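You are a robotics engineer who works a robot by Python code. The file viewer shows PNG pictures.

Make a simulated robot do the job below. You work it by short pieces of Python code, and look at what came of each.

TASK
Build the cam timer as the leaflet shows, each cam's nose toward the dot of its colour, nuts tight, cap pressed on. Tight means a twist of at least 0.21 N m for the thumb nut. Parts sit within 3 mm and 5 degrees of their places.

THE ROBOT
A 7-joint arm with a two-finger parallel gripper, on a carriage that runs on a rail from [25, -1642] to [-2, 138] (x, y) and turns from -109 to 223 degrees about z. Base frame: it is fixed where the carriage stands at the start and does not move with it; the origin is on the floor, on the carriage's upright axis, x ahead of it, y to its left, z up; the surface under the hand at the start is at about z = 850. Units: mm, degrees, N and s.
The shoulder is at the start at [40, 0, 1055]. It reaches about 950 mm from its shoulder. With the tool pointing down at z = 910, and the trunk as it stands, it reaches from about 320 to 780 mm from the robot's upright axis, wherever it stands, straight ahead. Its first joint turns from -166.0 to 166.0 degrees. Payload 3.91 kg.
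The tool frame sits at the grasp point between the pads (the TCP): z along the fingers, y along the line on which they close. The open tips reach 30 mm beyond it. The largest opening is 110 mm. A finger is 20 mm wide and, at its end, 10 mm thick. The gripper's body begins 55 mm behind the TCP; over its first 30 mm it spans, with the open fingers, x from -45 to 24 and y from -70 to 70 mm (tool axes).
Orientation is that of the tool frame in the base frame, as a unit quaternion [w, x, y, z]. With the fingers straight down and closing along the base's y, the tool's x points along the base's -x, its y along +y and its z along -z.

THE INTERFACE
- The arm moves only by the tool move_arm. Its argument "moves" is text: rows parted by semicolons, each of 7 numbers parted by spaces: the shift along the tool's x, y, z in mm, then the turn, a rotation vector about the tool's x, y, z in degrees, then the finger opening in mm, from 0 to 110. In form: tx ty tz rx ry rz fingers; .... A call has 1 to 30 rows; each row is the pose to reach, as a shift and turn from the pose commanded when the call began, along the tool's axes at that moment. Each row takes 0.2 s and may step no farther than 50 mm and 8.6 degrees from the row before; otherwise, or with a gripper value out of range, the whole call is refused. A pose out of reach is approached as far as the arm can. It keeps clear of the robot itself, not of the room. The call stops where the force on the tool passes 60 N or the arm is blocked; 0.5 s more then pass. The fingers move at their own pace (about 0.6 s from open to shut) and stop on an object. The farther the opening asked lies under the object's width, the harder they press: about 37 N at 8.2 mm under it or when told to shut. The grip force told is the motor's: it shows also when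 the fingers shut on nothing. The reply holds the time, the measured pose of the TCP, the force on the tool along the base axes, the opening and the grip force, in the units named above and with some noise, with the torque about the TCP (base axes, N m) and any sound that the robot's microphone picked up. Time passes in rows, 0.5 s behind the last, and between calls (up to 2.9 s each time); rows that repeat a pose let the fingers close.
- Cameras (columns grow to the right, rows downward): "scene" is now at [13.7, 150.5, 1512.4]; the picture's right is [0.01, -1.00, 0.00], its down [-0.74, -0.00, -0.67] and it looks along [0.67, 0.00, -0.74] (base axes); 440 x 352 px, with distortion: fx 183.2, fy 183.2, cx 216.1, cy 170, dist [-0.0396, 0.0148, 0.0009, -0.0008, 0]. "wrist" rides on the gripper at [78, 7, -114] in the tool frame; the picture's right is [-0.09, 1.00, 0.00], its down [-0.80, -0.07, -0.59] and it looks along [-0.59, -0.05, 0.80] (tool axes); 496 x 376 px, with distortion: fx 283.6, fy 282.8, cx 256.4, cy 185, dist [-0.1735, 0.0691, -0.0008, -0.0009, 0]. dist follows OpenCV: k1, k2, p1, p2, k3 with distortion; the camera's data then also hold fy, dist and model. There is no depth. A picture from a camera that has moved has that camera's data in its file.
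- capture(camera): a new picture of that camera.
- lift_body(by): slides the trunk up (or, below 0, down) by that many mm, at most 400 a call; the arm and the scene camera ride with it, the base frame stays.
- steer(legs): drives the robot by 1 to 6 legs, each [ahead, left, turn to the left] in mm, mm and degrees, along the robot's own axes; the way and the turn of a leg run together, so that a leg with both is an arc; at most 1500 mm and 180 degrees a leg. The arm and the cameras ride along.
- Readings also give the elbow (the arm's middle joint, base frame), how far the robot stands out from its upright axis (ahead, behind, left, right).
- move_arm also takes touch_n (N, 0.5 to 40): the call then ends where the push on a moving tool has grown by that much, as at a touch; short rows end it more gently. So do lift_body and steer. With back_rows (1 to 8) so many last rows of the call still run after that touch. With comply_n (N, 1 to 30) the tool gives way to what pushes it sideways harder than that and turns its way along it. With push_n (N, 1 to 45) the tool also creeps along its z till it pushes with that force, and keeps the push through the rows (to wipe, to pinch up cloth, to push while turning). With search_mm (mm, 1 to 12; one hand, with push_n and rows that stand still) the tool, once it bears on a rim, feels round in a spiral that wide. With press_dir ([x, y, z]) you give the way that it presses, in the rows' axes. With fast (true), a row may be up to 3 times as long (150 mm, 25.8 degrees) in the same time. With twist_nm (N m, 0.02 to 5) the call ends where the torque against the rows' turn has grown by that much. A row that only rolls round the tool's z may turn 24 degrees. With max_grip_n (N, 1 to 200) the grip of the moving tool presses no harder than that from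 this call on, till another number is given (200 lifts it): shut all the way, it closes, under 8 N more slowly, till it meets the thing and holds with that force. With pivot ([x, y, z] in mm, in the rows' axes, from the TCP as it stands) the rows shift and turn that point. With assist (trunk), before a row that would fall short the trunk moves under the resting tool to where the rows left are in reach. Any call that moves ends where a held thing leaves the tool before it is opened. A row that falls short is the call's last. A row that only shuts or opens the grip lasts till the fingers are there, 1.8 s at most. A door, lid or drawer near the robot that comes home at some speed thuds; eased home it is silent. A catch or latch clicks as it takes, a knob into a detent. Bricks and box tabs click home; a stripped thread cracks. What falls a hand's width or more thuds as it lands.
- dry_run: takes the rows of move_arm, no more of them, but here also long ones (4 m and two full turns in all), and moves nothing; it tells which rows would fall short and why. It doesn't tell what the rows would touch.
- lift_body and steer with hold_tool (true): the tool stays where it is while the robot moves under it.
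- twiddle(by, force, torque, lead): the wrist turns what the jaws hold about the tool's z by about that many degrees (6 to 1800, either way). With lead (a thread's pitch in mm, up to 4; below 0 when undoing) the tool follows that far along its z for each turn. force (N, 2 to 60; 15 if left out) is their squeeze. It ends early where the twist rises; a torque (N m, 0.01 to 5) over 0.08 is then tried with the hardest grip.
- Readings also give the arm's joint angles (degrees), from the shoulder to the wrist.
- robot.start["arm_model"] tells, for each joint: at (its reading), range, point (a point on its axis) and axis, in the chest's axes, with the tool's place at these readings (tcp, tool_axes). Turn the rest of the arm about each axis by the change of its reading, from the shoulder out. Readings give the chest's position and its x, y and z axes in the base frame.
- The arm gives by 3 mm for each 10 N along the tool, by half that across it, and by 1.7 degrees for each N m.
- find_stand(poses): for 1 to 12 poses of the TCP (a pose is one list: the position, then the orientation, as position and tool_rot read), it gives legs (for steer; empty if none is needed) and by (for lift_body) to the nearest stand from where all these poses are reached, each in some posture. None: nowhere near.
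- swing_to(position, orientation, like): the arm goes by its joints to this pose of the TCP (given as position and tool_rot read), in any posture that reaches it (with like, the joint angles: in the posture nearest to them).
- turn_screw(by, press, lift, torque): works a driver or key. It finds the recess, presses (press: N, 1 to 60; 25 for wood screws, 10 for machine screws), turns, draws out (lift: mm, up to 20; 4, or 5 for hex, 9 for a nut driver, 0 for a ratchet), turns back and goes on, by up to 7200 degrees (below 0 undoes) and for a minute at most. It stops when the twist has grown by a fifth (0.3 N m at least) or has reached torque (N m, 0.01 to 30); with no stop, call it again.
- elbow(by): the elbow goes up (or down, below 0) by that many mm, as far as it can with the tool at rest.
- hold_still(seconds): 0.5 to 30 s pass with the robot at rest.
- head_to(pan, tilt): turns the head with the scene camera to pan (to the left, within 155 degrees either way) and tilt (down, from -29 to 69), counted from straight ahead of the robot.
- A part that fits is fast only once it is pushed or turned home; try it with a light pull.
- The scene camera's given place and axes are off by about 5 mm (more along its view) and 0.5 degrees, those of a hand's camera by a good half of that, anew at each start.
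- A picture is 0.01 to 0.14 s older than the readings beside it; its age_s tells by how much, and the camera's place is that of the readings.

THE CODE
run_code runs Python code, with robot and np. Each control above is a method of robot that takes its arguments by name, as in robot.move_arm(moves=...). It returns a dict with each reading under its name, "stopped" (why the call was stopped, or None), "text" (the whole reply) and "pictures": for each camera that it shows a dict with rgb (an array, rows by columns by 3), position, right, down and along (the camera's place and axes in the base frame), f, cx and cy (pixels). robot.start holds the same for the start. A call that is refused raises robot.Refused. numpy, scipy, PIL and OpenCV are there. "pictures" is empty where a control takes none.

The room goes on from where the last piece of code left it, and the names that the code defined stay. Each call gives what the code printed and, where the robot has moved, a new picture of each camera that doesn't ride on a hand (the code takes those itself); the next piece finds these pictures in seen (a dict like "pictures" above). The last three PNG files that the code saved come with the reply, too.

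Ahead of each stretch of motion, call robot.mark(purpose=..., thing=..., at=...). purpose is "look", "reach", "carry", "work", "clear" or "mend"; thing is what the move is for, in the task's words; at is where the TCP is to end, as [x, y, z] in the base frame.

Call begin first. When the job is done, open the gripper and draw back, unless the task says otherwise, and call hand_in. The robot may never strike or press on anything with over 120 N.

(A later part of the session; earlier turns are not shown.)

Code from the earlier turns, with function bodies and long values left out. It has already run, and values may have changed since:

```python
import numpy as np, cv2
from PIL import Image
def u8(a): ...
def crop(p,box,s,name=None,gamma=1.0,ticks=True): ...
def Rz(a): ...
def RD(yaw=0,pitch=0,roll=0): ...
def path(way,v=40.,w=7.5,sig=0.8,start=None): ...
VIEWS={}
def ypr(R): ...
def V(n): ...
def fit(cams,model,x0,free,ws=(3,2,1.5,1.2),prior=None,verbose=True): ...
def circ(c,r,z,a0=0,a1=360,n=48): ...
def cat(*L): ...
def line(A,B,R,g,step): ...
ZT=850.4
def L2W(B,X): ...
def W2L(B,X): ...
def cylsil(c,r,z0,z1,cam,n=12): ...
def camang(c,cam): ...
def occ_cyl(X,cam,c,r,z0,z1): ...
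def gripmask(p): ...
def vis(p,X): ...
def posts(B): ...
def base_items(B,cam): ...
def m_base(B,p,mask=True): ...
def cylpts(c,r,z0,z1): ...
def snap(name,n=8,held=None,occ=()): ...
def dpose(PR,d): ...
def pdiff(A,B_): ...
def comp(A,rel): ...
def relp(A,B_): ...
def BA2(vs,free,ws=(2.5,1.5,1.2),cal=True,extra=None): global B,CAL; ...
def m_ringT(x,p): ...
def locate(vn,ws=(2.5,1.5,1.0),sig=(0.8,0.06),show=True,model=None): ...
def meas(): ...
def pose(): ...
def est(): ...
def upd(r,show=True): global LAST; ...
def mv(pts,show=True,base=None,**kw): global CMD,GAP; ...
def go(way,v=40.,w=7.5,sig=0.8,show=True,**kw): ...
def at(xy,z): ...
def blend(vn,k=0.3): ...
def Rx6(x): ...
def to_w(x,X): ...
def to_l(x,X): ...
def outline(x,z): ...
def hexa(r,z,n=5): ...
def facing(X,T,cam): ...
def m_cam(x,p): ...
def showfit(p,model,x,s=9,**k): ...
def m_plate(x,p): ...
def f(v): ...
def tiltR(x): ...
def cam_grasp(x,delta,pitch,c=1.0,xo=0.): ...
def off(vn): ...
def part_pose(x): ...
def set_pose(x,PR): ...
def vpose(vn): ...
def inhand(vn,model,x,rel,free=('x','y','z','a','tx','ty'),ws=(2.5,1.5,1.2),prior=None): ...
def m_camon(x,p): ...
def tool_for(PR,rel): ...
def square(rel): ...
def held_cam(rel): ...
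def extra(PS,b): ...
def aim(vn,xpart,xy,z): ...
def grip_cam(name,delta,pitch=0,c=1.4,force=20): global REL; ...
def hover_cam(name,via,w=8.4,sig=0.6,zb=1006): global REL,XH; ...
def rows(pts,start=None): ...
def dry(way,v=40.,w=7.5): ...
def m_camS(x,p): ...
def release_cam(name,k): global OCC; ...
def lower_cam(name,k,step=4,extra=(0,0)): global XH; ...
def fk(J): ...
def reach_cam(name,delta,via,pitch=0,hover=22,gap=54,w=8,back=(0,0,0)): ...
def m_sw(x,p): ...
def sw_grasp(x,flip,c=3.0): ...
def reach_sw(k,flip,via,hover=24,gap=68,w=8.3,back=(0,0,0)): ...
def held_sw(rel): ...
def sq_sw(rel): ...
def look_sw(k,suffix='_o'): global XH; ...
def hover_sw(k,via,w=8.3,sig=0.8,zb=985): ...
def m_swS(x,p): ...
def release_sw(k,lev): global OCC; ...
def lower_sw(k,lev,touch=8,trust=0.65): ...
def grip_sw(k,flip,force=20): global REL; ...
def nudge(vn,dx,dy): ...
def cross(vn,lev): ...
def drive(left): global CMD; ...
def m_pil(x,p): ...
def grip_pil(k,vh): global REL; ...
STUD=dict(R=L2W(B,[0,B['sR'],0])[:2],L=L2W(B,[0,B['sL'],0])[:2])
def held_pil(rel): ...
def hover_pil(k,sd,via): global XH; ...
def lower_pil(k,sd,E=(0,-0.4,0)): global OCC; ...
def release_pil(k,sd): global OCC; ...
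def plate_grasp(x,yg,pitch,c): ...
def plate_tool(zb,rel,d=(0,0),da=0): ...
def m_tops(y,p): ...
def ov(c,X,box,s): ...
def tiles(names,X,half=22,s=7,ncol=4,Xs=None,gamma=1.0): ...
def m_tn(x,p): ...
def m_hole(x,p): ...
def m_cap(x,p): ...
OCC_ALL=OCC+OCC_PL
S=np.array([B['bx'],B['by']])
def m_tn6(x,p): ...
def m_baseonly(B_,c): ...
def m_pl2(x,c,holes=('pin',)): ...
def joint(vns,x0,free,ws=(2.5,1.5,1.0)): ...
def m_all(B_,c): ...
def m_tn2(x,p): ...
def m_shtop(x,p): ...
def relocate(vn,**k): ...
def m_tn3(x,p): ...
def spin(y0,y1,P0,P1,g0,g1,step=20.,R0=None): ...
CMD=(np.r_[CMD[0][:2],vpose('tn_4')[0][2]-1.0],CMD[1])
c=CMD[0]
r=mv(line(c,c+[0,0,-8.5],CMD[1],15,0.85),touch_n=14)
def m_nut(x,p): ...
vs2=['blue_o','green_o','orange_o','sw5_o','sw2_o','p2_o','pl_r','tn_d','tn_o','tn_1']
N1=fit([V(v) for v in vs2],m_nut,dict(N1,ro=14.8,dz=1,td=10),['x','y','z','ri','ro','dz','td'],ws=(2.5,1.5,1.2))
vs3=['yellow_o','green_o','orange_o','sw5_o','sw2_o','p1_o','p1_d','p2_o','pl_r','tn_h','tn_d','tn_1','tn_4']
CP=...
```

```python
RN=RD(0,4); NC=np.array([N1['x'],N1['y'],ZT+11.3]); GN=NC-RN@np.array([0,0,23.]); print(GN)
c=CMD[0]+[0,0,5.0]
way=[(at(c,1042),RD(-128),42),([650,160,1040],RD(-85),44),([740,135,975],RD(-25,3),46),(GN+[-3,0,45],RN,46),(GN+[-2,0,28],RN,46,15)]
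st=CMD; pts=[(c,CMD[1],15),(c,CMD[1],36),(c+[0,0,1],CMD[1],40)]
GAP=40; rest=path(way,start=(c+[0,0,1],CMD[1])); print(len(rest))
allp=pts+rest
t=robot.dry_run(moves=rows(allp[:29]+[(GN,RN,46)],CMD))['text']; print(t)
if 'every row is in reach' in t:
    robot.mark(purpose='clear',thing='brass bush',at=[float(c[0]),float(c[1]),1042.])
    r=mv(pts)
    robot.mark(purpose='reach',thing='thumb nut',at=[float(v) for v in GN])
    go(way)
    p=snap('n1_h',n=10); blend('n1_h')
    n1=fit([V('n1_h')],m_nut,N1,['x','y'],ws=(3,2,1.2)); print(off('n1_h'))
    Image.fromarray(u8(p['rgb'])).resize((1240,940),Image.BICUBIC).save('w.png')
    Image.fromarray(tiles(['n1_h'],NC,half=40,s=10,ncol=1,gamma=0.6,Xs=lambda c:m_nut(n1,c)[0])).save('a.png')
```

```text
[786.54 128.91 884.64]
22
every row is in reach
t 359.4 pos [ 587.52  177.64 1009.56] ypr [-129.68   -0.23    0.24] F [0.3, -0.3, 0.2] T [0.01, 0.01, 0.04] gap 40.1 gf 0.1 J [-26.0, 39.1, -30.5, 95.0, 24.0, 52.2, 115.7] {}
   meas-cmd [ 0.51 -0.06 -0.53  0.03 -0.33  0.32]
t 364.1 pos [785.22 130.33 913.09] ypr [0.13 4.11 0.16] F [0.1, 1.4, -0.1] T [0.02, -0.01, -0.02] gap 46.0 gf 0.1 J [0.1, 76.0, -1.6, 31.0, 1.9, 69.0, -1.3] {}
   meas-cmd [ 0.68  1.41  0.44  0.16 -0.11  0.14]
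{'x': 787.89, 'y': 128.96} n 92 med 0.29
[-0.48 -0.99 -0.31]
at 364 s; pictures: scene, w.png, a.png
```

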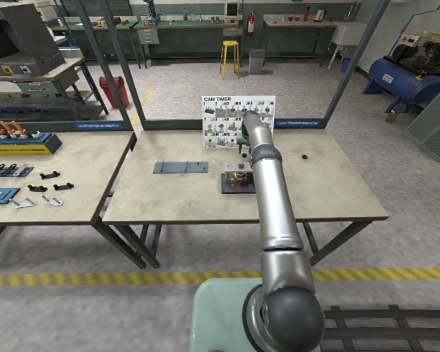

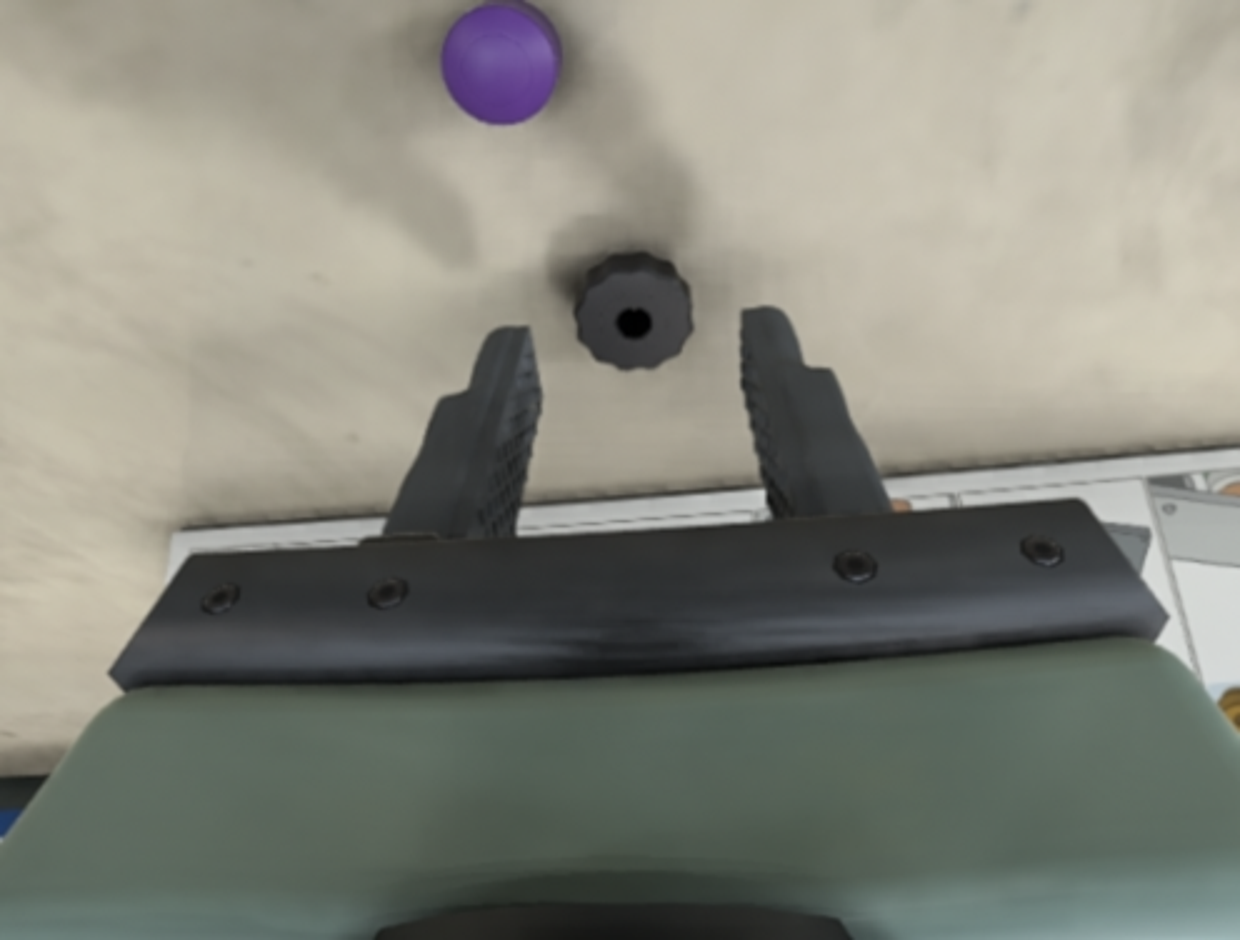

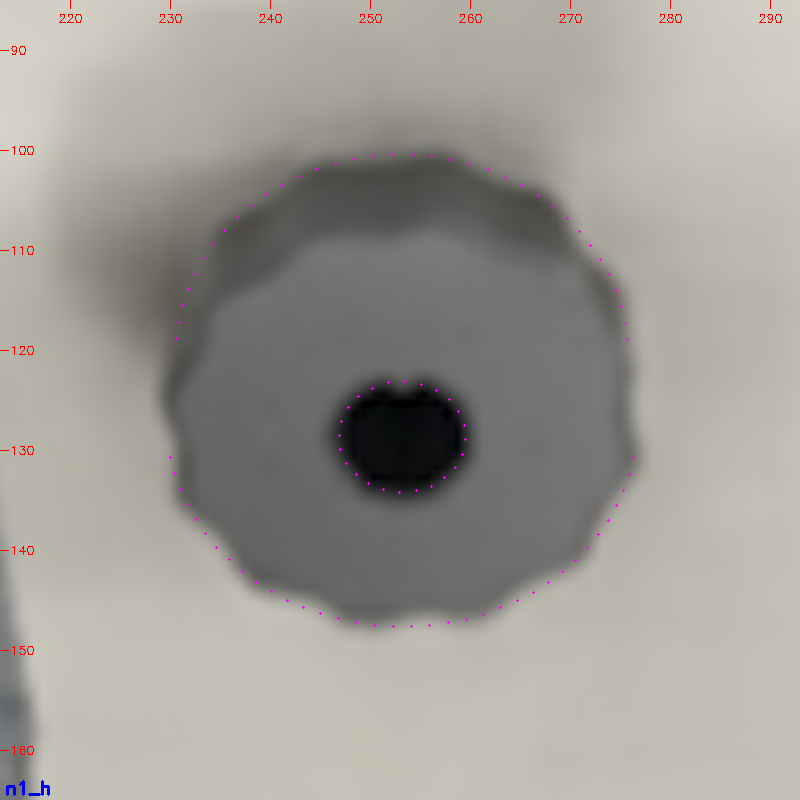

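```python
NC=np.array([n1['x'],n1['y'],ZT+11.3]); T=NC-RN@np.array([0,0,23.])+off('n1_h')
r=go([(T+[-0.3,0,8],RN,42,12),(T,RN,40,6)],touch_n=5)
if not r['stopped']:
    r=mv([(T,RN,33),(T,RN,18),(T,RN,18)],max_grip_n=30)
p=snap('n1_g',n=10); blend('n1_g')
n1g=fit([V('n1_g')],m_nut,n1,['x','y'],ws=(3,2,1.2)); P,R=vpose('n1_g'); print(R.T@(np.array([n1g['x'],n1g['y'],n1g['z']])-P))
Image.fromarray(u8(p['rgb'])).resize((1240,940),Image.BICUBIC).save('w.png')
Image.fromarray(tiles(['n1_g'],NC,half=40,s=10,ncol=1,gamma=0.6,Xs=lambda c:m_nut(n1g,c)[0])).save('a.png')
```

```text
t 366.2 pos [786.18 129.32 885.45] ypr [0.09 4.09 0.17] F [0.2, -0.3, -0.2] T [-0.02, -0.04, -0.02] gap 39.9 gf 0.1 J [0.2, 79.3, -1.5, 28.8, 1.9, 67.8, -1.3] {}
   meas-cmd [ 0.37  1.35  1.12  0.17 -0.09  0.1 ]
t 367.4 pos [786.17 129.21 885.3 ] ypr [0.03 4.09 0.17] F [0.5, 0.9, -0.5] T [0.01, 0.0, -0.01] gap 28.8 gf 29.0 J [0.2, 79.3, -1.5, 28.8, 1.9, 67.8, -1.3] {'mean force': [0.0, 0.0, 0.01]}
   meas-cmd [ 0.36  1.24  0.97  0.16 -0.09  0.04]
{'x': 788.26, 'y': 128.74} n 58 med 0.34
[-0.91 -0.14 18.26]
at 367 s; pictures: scene, w.png, a.png
```

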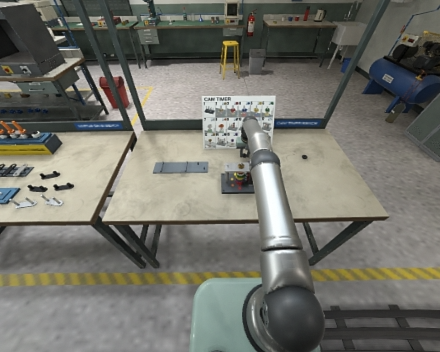

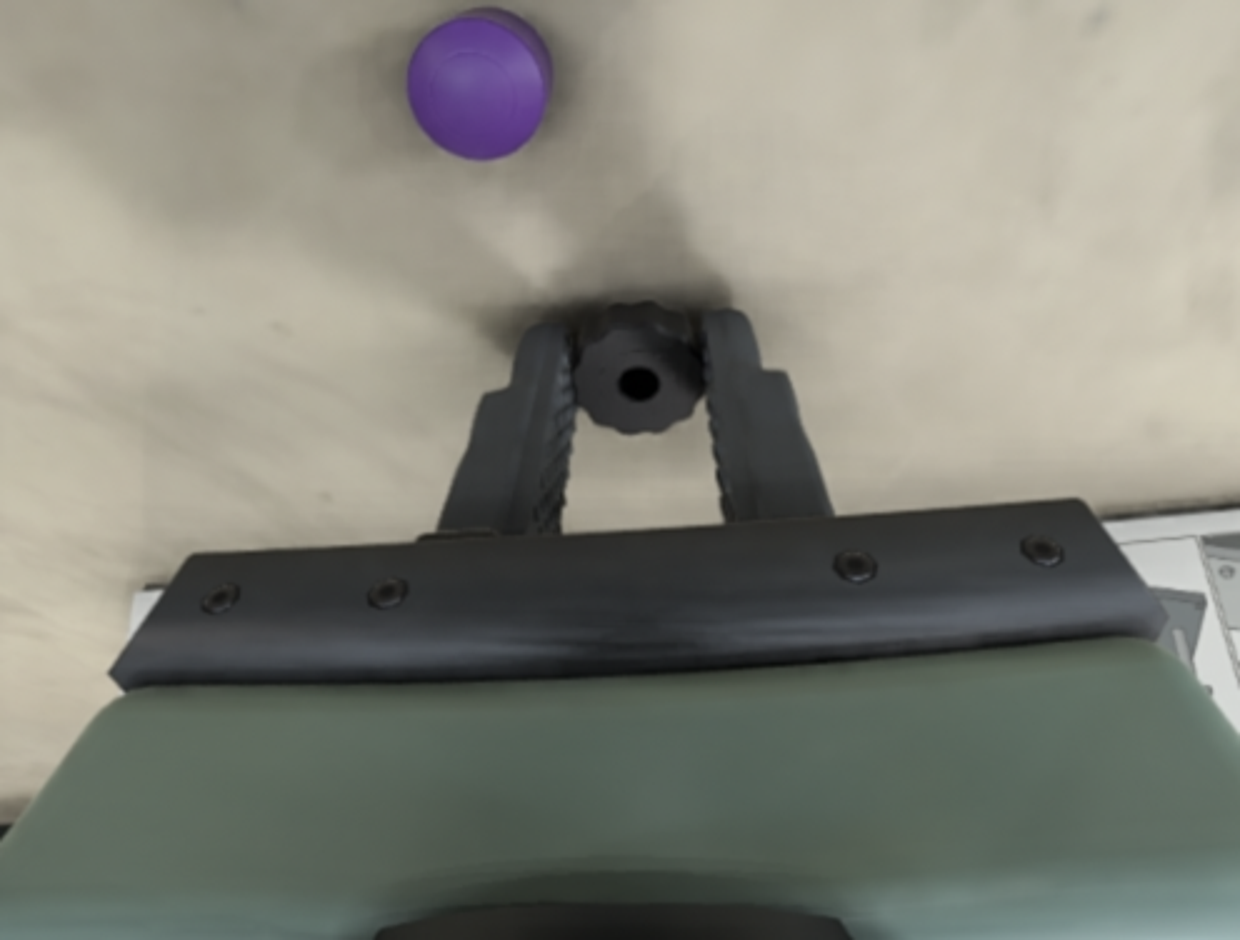

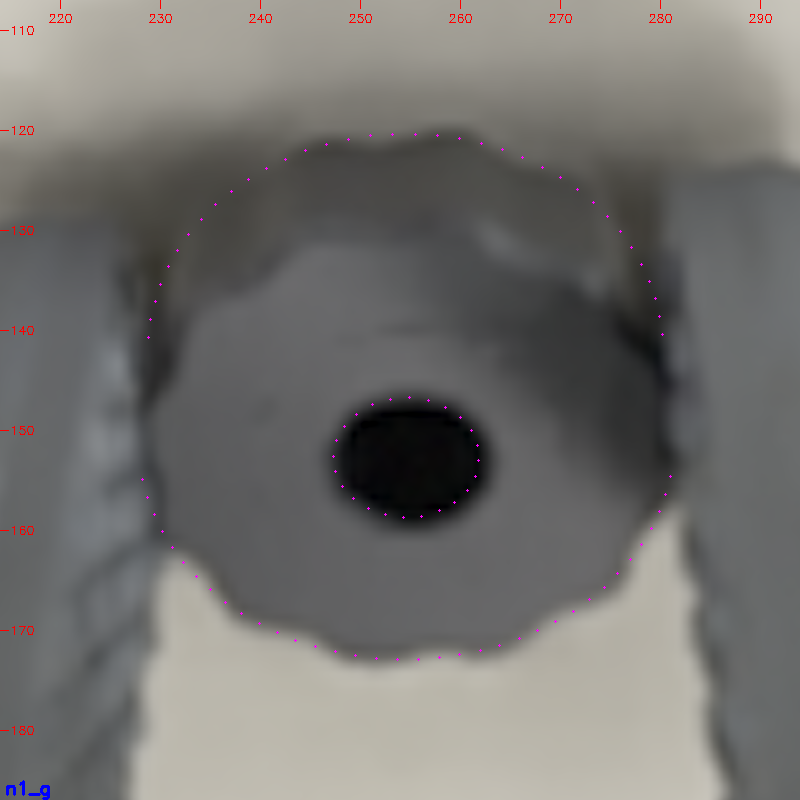

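```python
stL=fit([V('tn_1'),V('tn_4')],m_shtop,dict(x=586.4,y=239.5,z=987.6,r=3.2),['x','y','z','r'],ws=(2,1.2))
RELN=relp(vpose('n1_g'),(np.array([n1g['x'],n1g['y'],n1g['z']]),np.eye(3))); HN=16.3
def nut_tool(xy,zb,yaw,rel): return tool_for((at(xy,zb+HN),Rz(yaw)),rel)
SL=np.array(STUD['L'][:2]); YN=110
H,HR=nut_tool(SL,993,YN,RELN); print(H,ypr(HR))
c=CMD[0]
way=[(c+[-2,0,25],RN,18,20),([735,160,985],RD(25,4),18),([660,210,1052],RD(70,4),18),(H+[12,-3,22],RD(105,4),18),(H+[0,0,10],HR,18,20),(H,HR,18,8)]
if dry(way):
    robot.mark(purpose='carry',thing='thumb nut',at=[float(v) for v in H-[0,0,7]])
    go(way)
    p=snap('n1_o',n=12,occ=OCC_ALL); blend('n1_o')
    VIEWS['n1_o']['wocc']=[(S,14.5,978,987),(S,6,978,1000),(SL,16,999,1011),(SL,9,992,1000)]
    relocate('n1_o',model=m_all,sig=(0.9,0.1),ws=(3,2,1.5,1))
    Image.fromarray(u8(p['rgb'])).resize((1240,940),Image.BICUBIC).save('w.png')
    P,R=vpose('n1_o'); q,QR=comp((P,R),RELN); print('nut',q,QR[:,2])
    n1o=fit([V('n1_o')],m_nut,dict(N1,x=q[0],y=q[1],z=q[2]),['x','y'],ws=(2,1.2))
    Image.fromarray(tiles(['n1_o'],q-[0,0,10],half=45,s=10,ncol=1,gamma=0.6,Xs=lambda c:np.vstack([m_nut(n1o,c)[0],circ(SL,4.4,978.8)[0]]))).save('a.png')
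```

```text
{'x': 585.82, 'y': 239.62, 'z': 987.48, 'r': 3.19} n 47 med 0.34
[ 587.06  237.42 1027.45] [110.02   4.06   0.12]
every row is in reach
t 371.8 pos [ 586.17  236.63 1026.78] ypr [110.26   3.99  -0.04] F [0.7, 0.2, -0.2] T [0.0, 0.03, 0.0] gap 28.8 gf 29.2 J [8.7, 37.7, 25.1, 92.0, -13.7, 54.3, -90.5] {}
   meas-cmd [-0.89 -0.79 -0.67 -0.02 -0.17  0.22]
n1_o true [ 586.47  237.01 1027.  ] [110.11   4.05   0.09] -cmd [-0.59 -0.42 -0.45 -0.01 -0.03  0.08] n 34 med 0.26
nut [ 585.82  239.1  1008.85] [-0.  0.  1.]
{'x': 585.73, 'y': 239.05} n 62 med 0.38
at 372 s; pictures: scene, w.png, a.png
```

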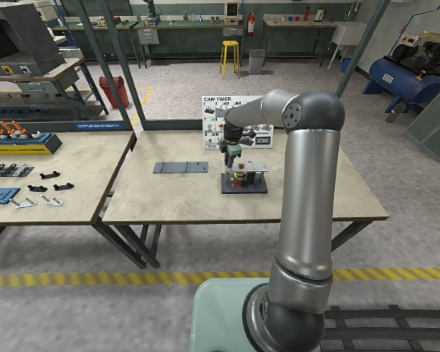

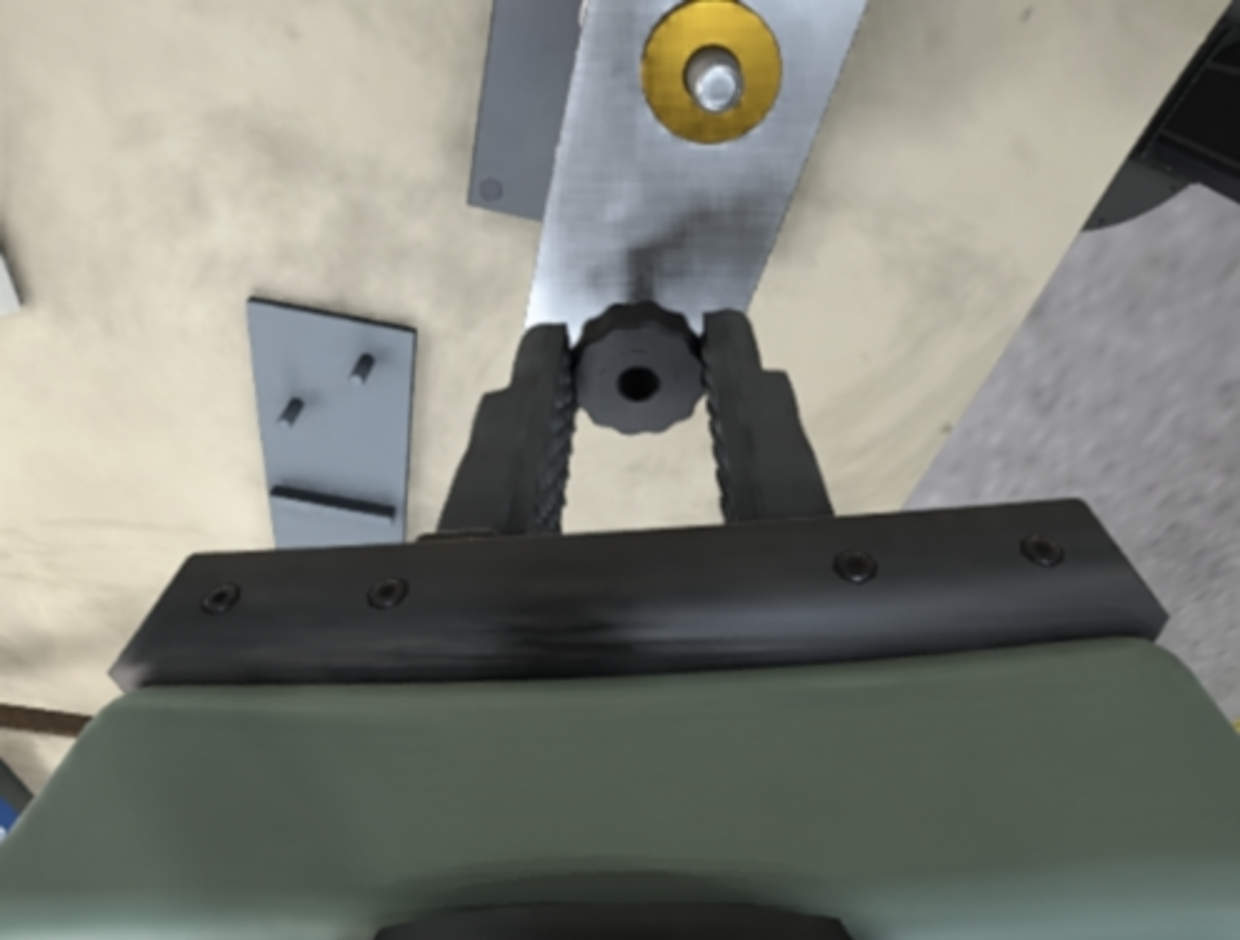

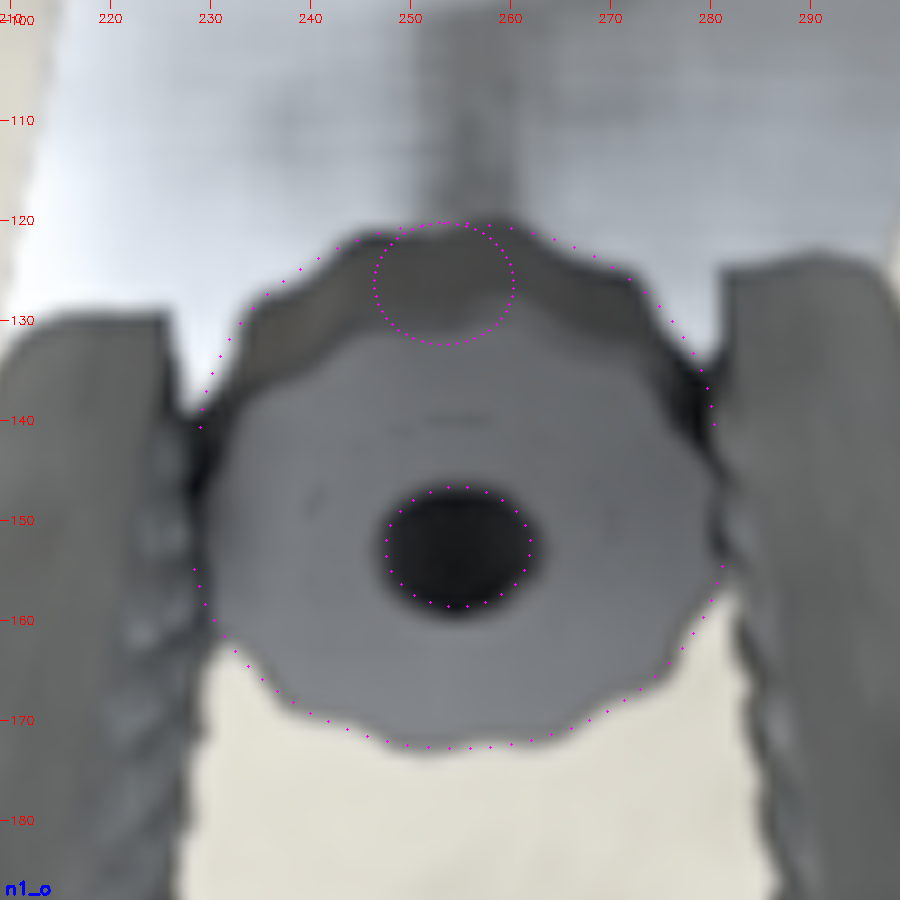

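```python
sh=fit([V('n1_o')],m_shtop,dict(x=S[0],y=S[1],z=999.1,r=3.9),['x','y','r'],ws=(2.5,1.5,1.2))
def m_bush(x,p):
    X,T=circ((x['x'],x['y']),x['ro'],x['z'],n=48); return X,T,vis(p,X)*1.0
bu=fit([V('n1_o')],m_bush,dict(x=S[0],y=S[1],z=985.5,ro=13.95),['x','y','ro'],ws=(2.5,1.5,1.2))
Image.fromarray(tiles(['n1_o'],at(S,987),half=36,s=10,ncol=1,Xs=np.vstack([m_shtop(sh,None)[0],circ((bu['x'],bu['y']),bu['ro'],bu['z'])[0]]))).save('a.png')
ref=(np.array([sh['x'],sh['y']])+np.array([bu['x'],bu['y']]))/2
tgt=ref+np.array([-0.85,62.0]); d=tgt-np.array([n1o['x'],n1o['y']]); print(tgt,d)
```

```text
{'x': 587.42, 'y': 178.0, 'r': 3.61} n 21 med 0.21
{'x': 586.85, 'y': 177.83, 'ro': 14.24} n 39 med 0.20
[586.28 239.91] [0.55 0.86]
at 372 s; pictures: a.png
```

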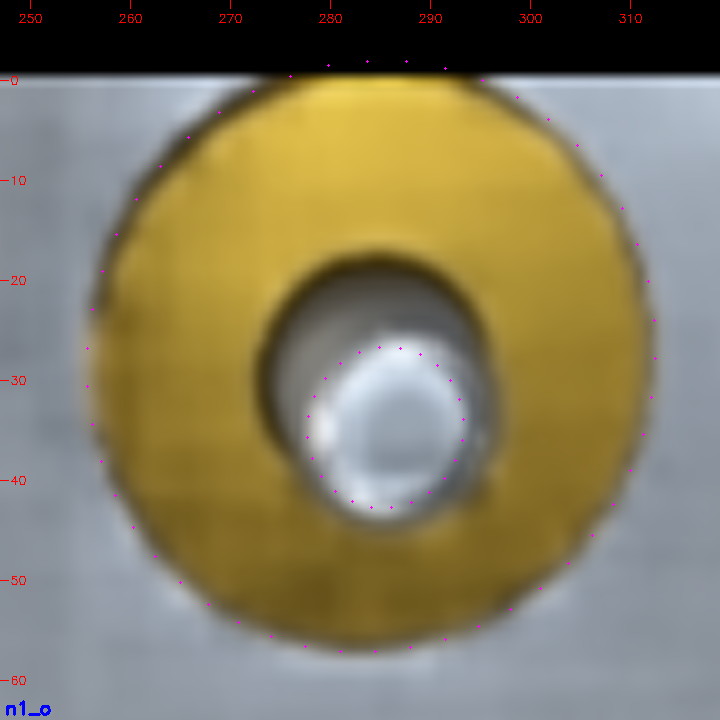

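```python
c=CMD[0]+np.array([0.3,0.55,0]); R=CMD[1]
pts=line(CMD[0],c+[0,0,-3],R,18,1.5)+line(c+[0,0,-3],c+[0,0,-14],R,18,0.8)
r=mv(pts,touch_n=5); print(r['text'][:200])
p=snap('n1_d',n=12,occ=OCC_ALL); blend('n1_d'); VIEWS['n1_d']['wocc']=[(S,14.5,978,987),(S,6,978,1000),(SL,16,988,1006)]
relocate('n1_d',model=m_all,sig=(0.9,0.1),ws=(3,2,1.5,1))
q,QR=comp(vpose('n1_d'),RELN); print('nut',q,q[2]-HN)
Image.fromarray(u8(p['rgb'])).resize((1240,940),Image.BICUBIC).save('w.png')
Image.fromarray(np.hstack([crop(V(v),(215,105,295,185),8,gamma=0.6) for v in ('n1_o','n1_d')])).save('a.png')
```

```text
t 375.1 pos [ 586.52  237.37 1018.51] ypr [110.13   3.99  -0.09] F [0.3, 0.2, 0.9] T [0.01, 0.03, 0.01] gap 28.8 gf 28.8 J [8.4, 38.5, 24.9, 92.2, -14.0, 53.5, -90.2] {}
STOP: stopped in row 14: the force on the tool changed by as much as was asked; the commanded pose now lies on the row's line, as far along as the tool got
   meas-cmd [-0.84 -0.6  -0.    0.   -0.21  0.09]
time: 375.1
position: [586.9, 237.2, 1017.4]
tool_rot: [-0.021, 0.819, -0.572, -0.028]
force: [0.3, 0.2, 0.9]
wrist_torque: [0.01, 0.03, 0.01]
finger_gap: 28.8
gripper_force: 28.8
joint angles: [8.4, 
n1_d true [ 587.02  237.81 1018.26] [110.08   4.06   0.06] -cmd [-0.34 -0.16 -0.25  0.02 -0.05  0.06] n 31 med 0.27
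nut [ 586.38  239.91 1000.11] 983.8076471489228
at 375 s; pictures: scene, w.png, a.png
```

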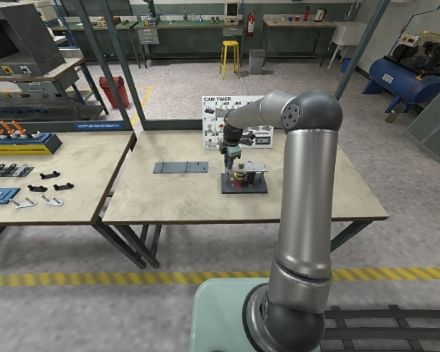

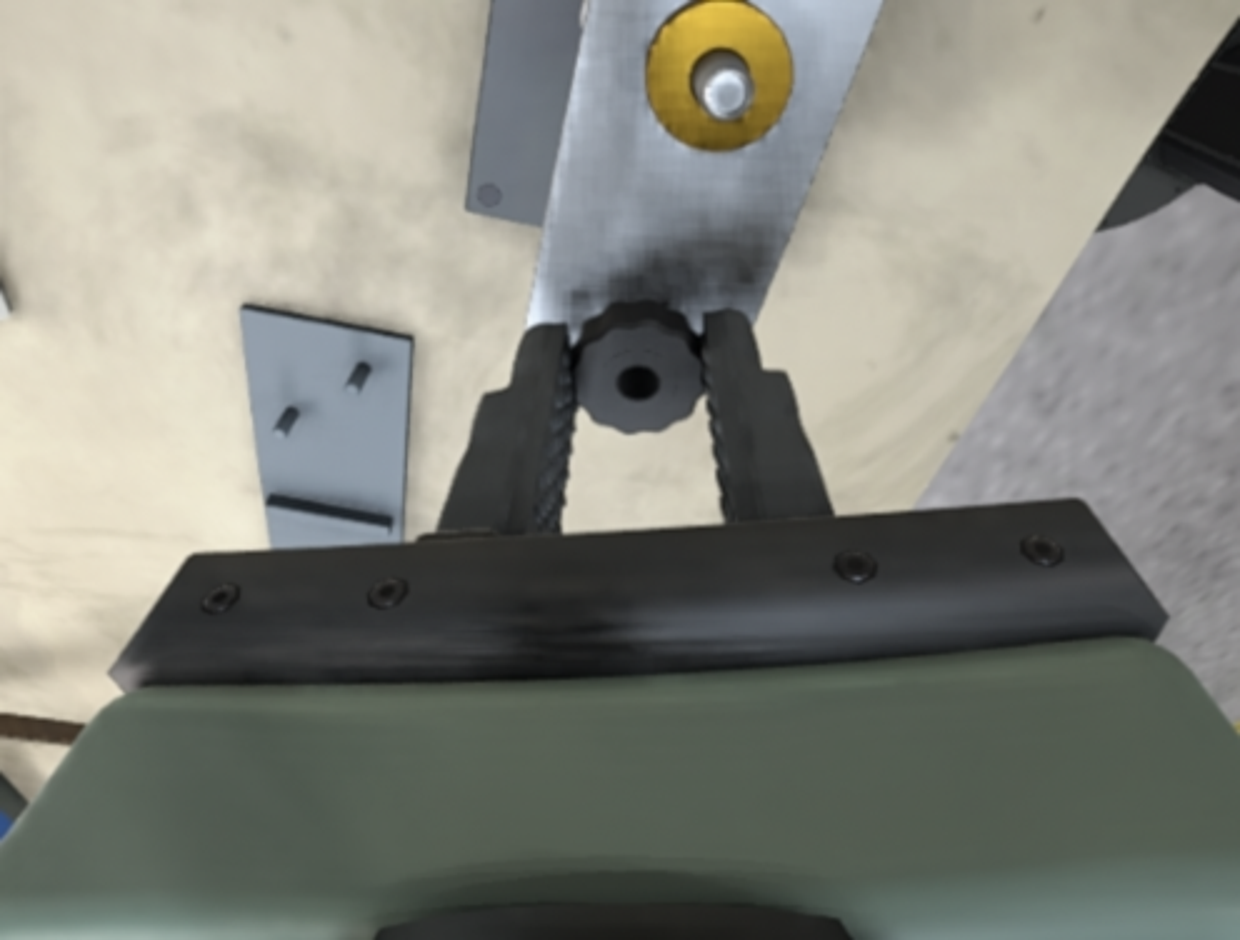

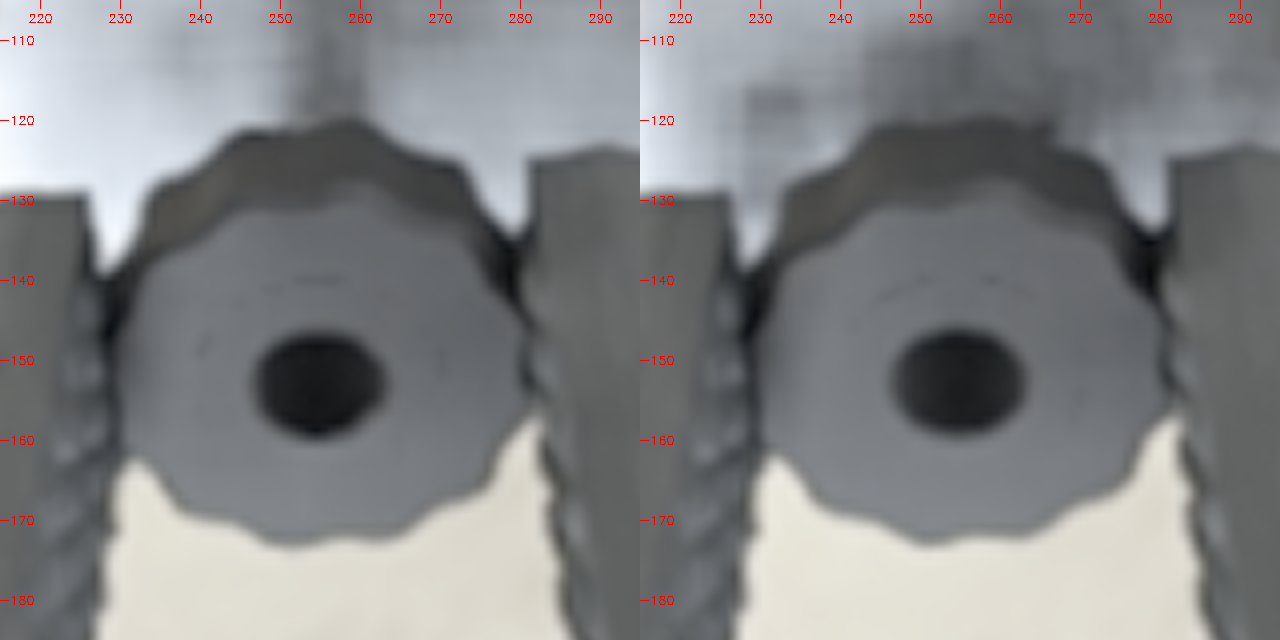

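```python
robot.mark(purpose='work',thing='thumb nut',at=[float(SL[0]),float(SL[1]),1013.3])
def cone(C,deg,g,n=30):
    q=comp(C,RELN)[0]; w=np.ones(n); w[0]=w[-1]=0.5; s=np.cumsum(w)/w.sum()
    return [(q+Rz(deg*t)@(C[0]-q),Rz(deg*t)@C[1],g) for t in s]
pts=cone(CMD,-243,18)
r=mv(pts,push_n=5,twist_nm=0.2); print(r['text'])
p=snap('n1_1',n=12,occ=OCC_ALL); blend('n1_1'); VIEWS['n1_1']['wocc']=[(S,14.5,978,987),(S,6,978,1000),(SL,16,988,1006)]
relocate('n1_1',model=m_all,sig=(1.5,0.15),ws=(3,2,1.5,1))
q,QR=comp(vpose('n1_1'),RELN); print('nut',q,q[2]-HN)
Image.fromarray(u8(p['rgb'])).resize((1240,940),Image.BICUBIC).save('w.png')
Image.fromarray(np.hstack([crop(V(v),(215,105,295,185),8,gamma=0.6) for v in ('n1_d','n1_1')])).save('a.png')
```

```text
t 381.4 pos [ 586.85  240.1  1016.55] ypr [-132.63    4.07    0.25] F [-0.8, -1.1, 5.3] T [-0.03, 0.01, 0.03] gap 28.8 gf 28.6 J [-36.0, 42.8, -36.2, 89.8, 24.5, 59.1, 125.8] {}
   meas-cmd [-1.43 -1.51 -1.96 -0.1  -0.09  0.36]
time: 381.4
position: [587.0, 240.5, 1016.2]
tool_rot: [0.016, 0.915, 0.402, -0.032]
force: [-0.8, -1.1, 5.3]
wrist_torque: [-0.03, 0.01, 0.03]
finger_gap: 28.8
gripper_force: 28.6
joint angles: [-36.0, 42.8, -36.2, 89.8, 24.5, 59.1, 125.8]
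elbow: [278.8, 286.3, 1389.6]
joints allow a turn about the tool's z of: [70.0, -360.0]
trunk travel left (down, up): [-577.0, 13.0]
robot x, y, heading: [-1.4, 141.5, -0.2]
stands out: [678.0, 209.0, 241.0, 1992.0]
chest position: [-1.9, 139.0, 1131.5]
chest axes: [[1.0, -0.0041, 0.0002], [0.0041, 1.0, 0.0001], [-0.0002, -0.0001, 1.0]]
head pan, tilt: [0.4, 47.9]
n1_1 true [ 587.47  240.48 1016.97] [-132.67    4.02    0.21] -cmd [-0.81 -1.13 -1.54 -0.04 -0.09  0.31] n 83 med 0.18
nut [585.94 238.92 998.81] 982.5141182917596
at 381 s; pictures: scene, w.png, a.png
```

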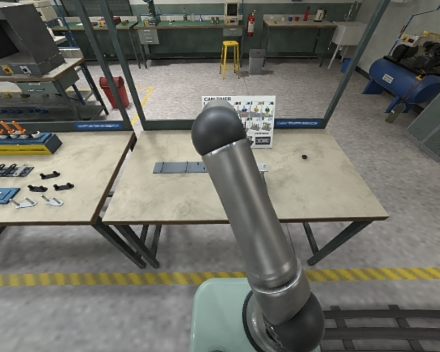

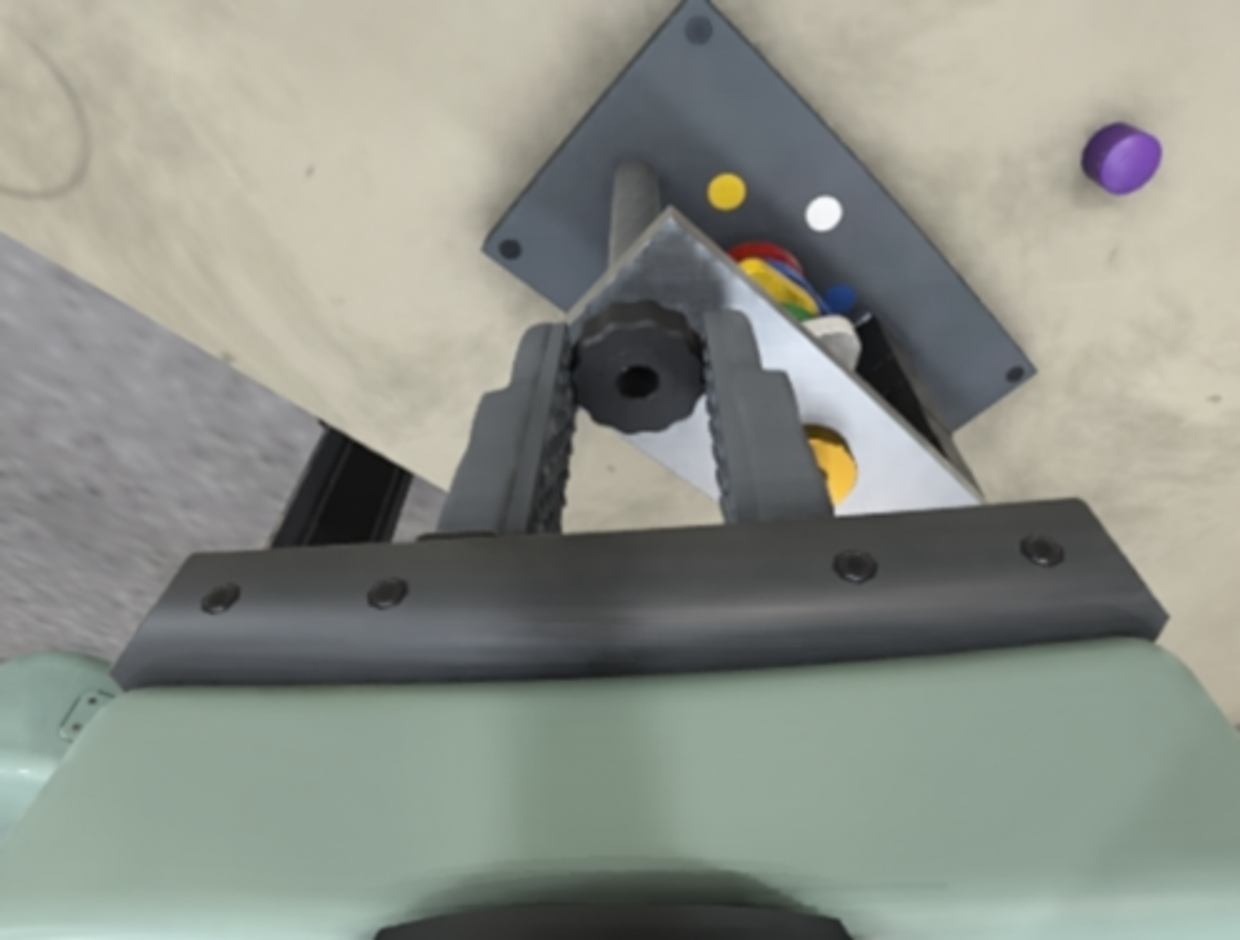

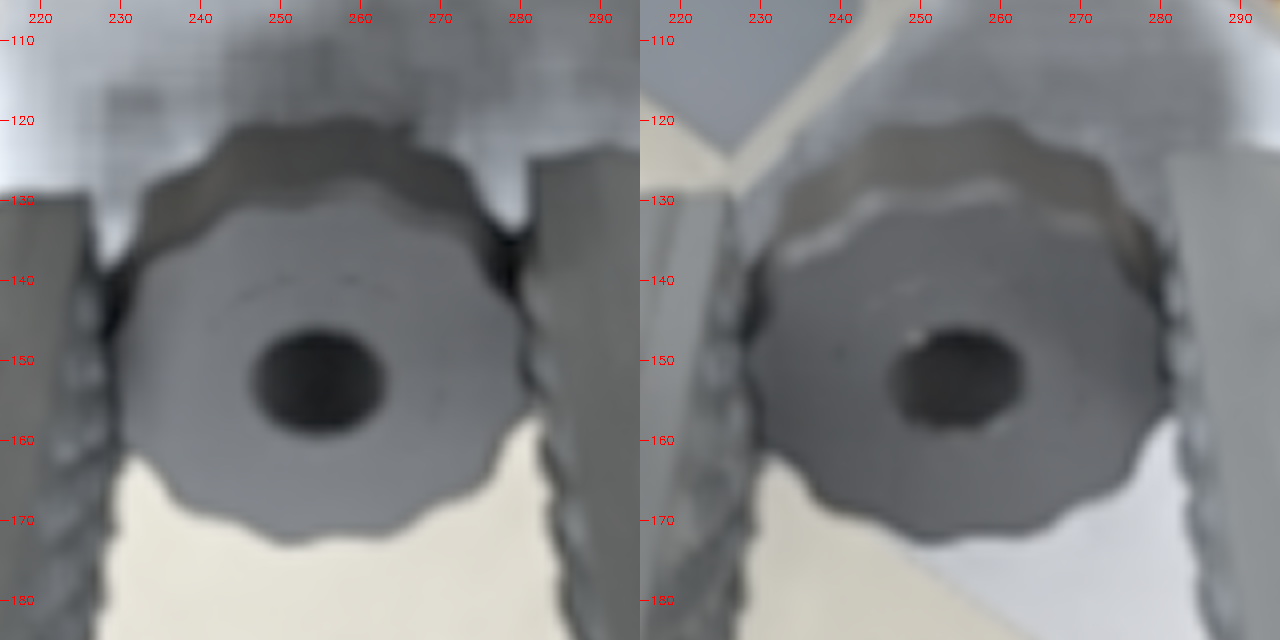

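```python
CMD=(np.r_[CMD[0][:2],1015.6],CMD[1])
AX=np.array([586.6,240.0]); GO=39.; GS=18.
def regrip(z,y1,grip,unload=0.0):
    y0=ypr(CMD[1])[0]; P=at(AX,z)
    pts=[(CMD[0]+[0,0,unload],CMD[1],GO),(P,RD(y0+5),GO)]+spin(y0+5,y1,P,P,GO,GO,23)+[(P,RD(y1),GS),(P,RD(y1),GS)]
    return mv(pts,max_grip_n=grip)
def stroke(y1,step=14.,lead=1.25,tw=0.12,**k):
    y0=ypr(CMD[1])[0]; P=CMD[0]
    pts=spin(y0,y1,P,P-[0,0,lead*(y0-y1)/360],GS,GS,step)
    return mv(pts,twist_nm=tw,**k)
r=regrip(1017.0,165,18,1.6)
p=snap('n1_2',n=8,occ=OCC_ALL); blend('n1_2')
r=stroke(-165); print(r['text'][:330])
p=snap('n1_3',n=12,occ=OCC_ALL); blend('n1_3'); VIEWS['n1_3']['wocc']=[(S,14.5,978,987),(S,6,978,1000),(SL,16,986,1003)]
relocate('n1_3',model=m_all,sig=(1.2,0.15),ws=(3,2,1.5,1))
t=fit([V('n1_3')],m_nut,dict(N1,x=586.15,y=239.45,z=997.5),['z'],ws=(3,2,1.2))
Image.fromarray(np.hstack([crop(V(v),(215,105,295,185),8,gamma=0.6) for v in ('n1_2','n1_3')])).save('a.png')
```

```text
t 386.1 pos [ 585.5   238.63 1017.15] ypr [165.39  -0.36  -0.02] F [0.4, -0.9, 0.0] T [0.01, 0.01, 0.01] gap 28.8 gf 15.7 J [13.9, 40.6, 35.5, 93.1, -27.6, 55.0, -134.4] {'mean force': [-0.12, -1.15, -0.2]}
   meas-cmd [-1.1  -1.37  0.15 -0.07 -0.35  0.39]
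t 391.5 pos [ 585.56  239.86 1016.75] ypr [-164.88   -0.08    0.26] F [0.7, -2.8, -1.1] T [0.01, 0.01, 0.02] gap 28.8 gf 15.5 J [-39.3, 42.9, -41.7, 93.0, 32.6, 56.7, 151.5] {}
   meas-cmd [-1.04 -0.14  0.9  -0.23 -0.15  0.12]
time: 391.5
position: [585.8, 240.2, 1016.6]
tool_rot: [0.002, 0.991, 0.132, 0.0]
force: [0.7, -2.8, -1.1]
wrist_torque: [0.01, 0.01, 0.02]
finger_gap: 28.8
gripper_force: 15.5
joint angles: [-39.3, 42.9, -41.7, 93.0, 32.6, 56.7, 151.5]
elbow: [273.7, 293.7, 1391.0]
joints allow a turn about the tool's z of: [40.0, -360.0]
trunk
n1_3 true [ 586.15  239.21 1016.61] [-164.86   -0.07    0.17] -cmd [-0.45 -0.79  0.76 -0.15 -0.11  0.14] n 153 med 0.25
{'z': 998.47} n 62 med 0.32
at 391 s; pictures: scene, a.png
```

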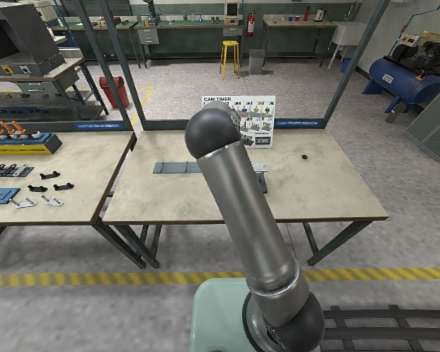

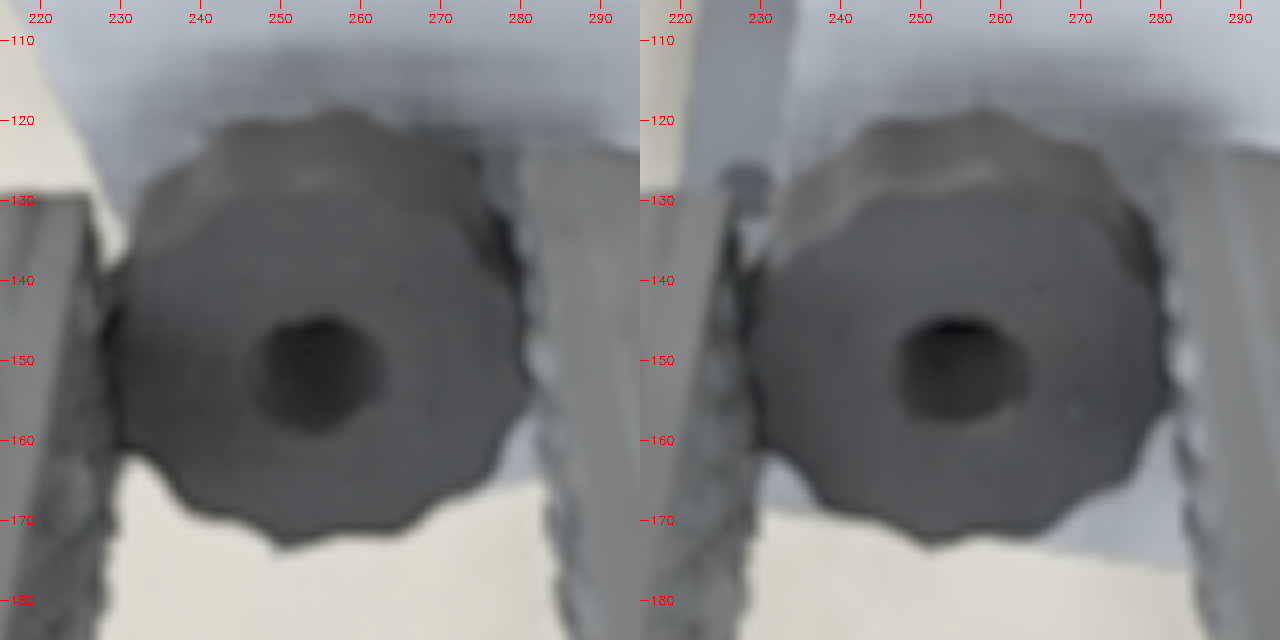

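```python
AX=np.array([586.7,239.75])
for k in range(2):
    r=regrip(CMD[0][2],165,18)
    r=stroke(-165,step=12); print(r['text'][:130].replace('\n',' '), r['stopped'])
    if r['stopped'] or abs(r['wrist_torque'][2])>0.09: break
p=snap('n1_4',n=12,occ=OCC_ALL); blend('n1_4'); VIEWS['n1_4']['wocc']=[(S,14.5,978,987),(S,6,978,1000),(SL,16,986,1003)]
relocate('n1_4',model=m_all,sig=(1.2,0.15),ws=(3,2,1.5,1))
t=fit([V('n1_4')],m_nut,dict(N1,x=586.15,y=239.45,z=996),['z'],ws=(3,2,1.2))
Image.fromarray(np.hstack([crop(V(v),(215,105,295,185),8,gamma=0.6) for v in ('n1_3','n1_4')])).save('a.png')
```

```text
t 396.4 pos [ 585.69  239.67 1016.18] ypr [165.23  -0.34   0.09] F [0.4, -1.1, -0.9] T [-0.02, 0.0, -0.01] gap 29.0 gf 16.3 J [13.4, 40.6, 34.9, 93.0, -27.3, 54.9, -134.6] {'mean force': [-0.11, -0.45, 0.48]}
   meas-cmd [-1.01 -0.08  0.33 -0.17 -0.3   0.23]
t 402.7 pos [ 585.43  238.78 1015.11] ypr [-164.97   -0.11    0.09] F [-0.2, 0.2, -0.4] T [0.01, 0.02, 0.03] gap 29.0 gf 17.1 J [-39.3, 43.2, -42.1, 93.0, 33.2, 56.8, 151.0] {}
   meas-cmd [-1.27 -0.97  0.4  -0.05 -0.13  0.03]
time: 402.7 position: [585.4, 239.2, 1014.6] tool_rot: [0.001, 0.991, 0.131, 0.001] force: [-0.2, 0.2, -0.4] wrist_torque: [0.01,  None
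t 407.8 pos [ 585.32  239.89 1014.68] ypr [165.24  -0.05  -0.11] F [0.1, 0.5, 0.4] T [-0.01, -0.02, 0.05] gap 28.6 gf 15.7 J [14.3, 41.1, 35.9, 93.0, -27.9, 55.1, -134.3] {'mean force': [0.33, 0.63, -0.04]}
   meas-cmd [-1.38  0.14 -0.03  0.09 -0.08  0.24]
t 414.0 pos [ 585.74  238.49 1013.59] ypr [-164.86   -0.12    0.15] F [0.2, -0.7, 0.3] T [-0.03, -0.01, 0.07] gap 28.6 gf 16.0 J [-39.0, 43.1, -41.5, 93.0, 32.7, 56.6, 151.4] {}
   meas-cmd [-0.96 -1.26  0.03 -0.11 -0.16  0.14]
time: 414.0 position: [586.4, 238.4, 1013.4] tool_rot: [0.001, 0.991, 0.132, 0.001] force: [0.2, -0.7, 0.3] wrist_torque: [-0.03,  None
n1_4 true [ 586.27  239.05 1014.03] [-164.85   -0.05    0.03] -cmd [-0.43 -0.7   0.46 -0.02 -0.05  0.15] n 150 med 0.23
{'z': 996.21} n 64 med 0.37
at 414 s; pictures: scene, a.png
```

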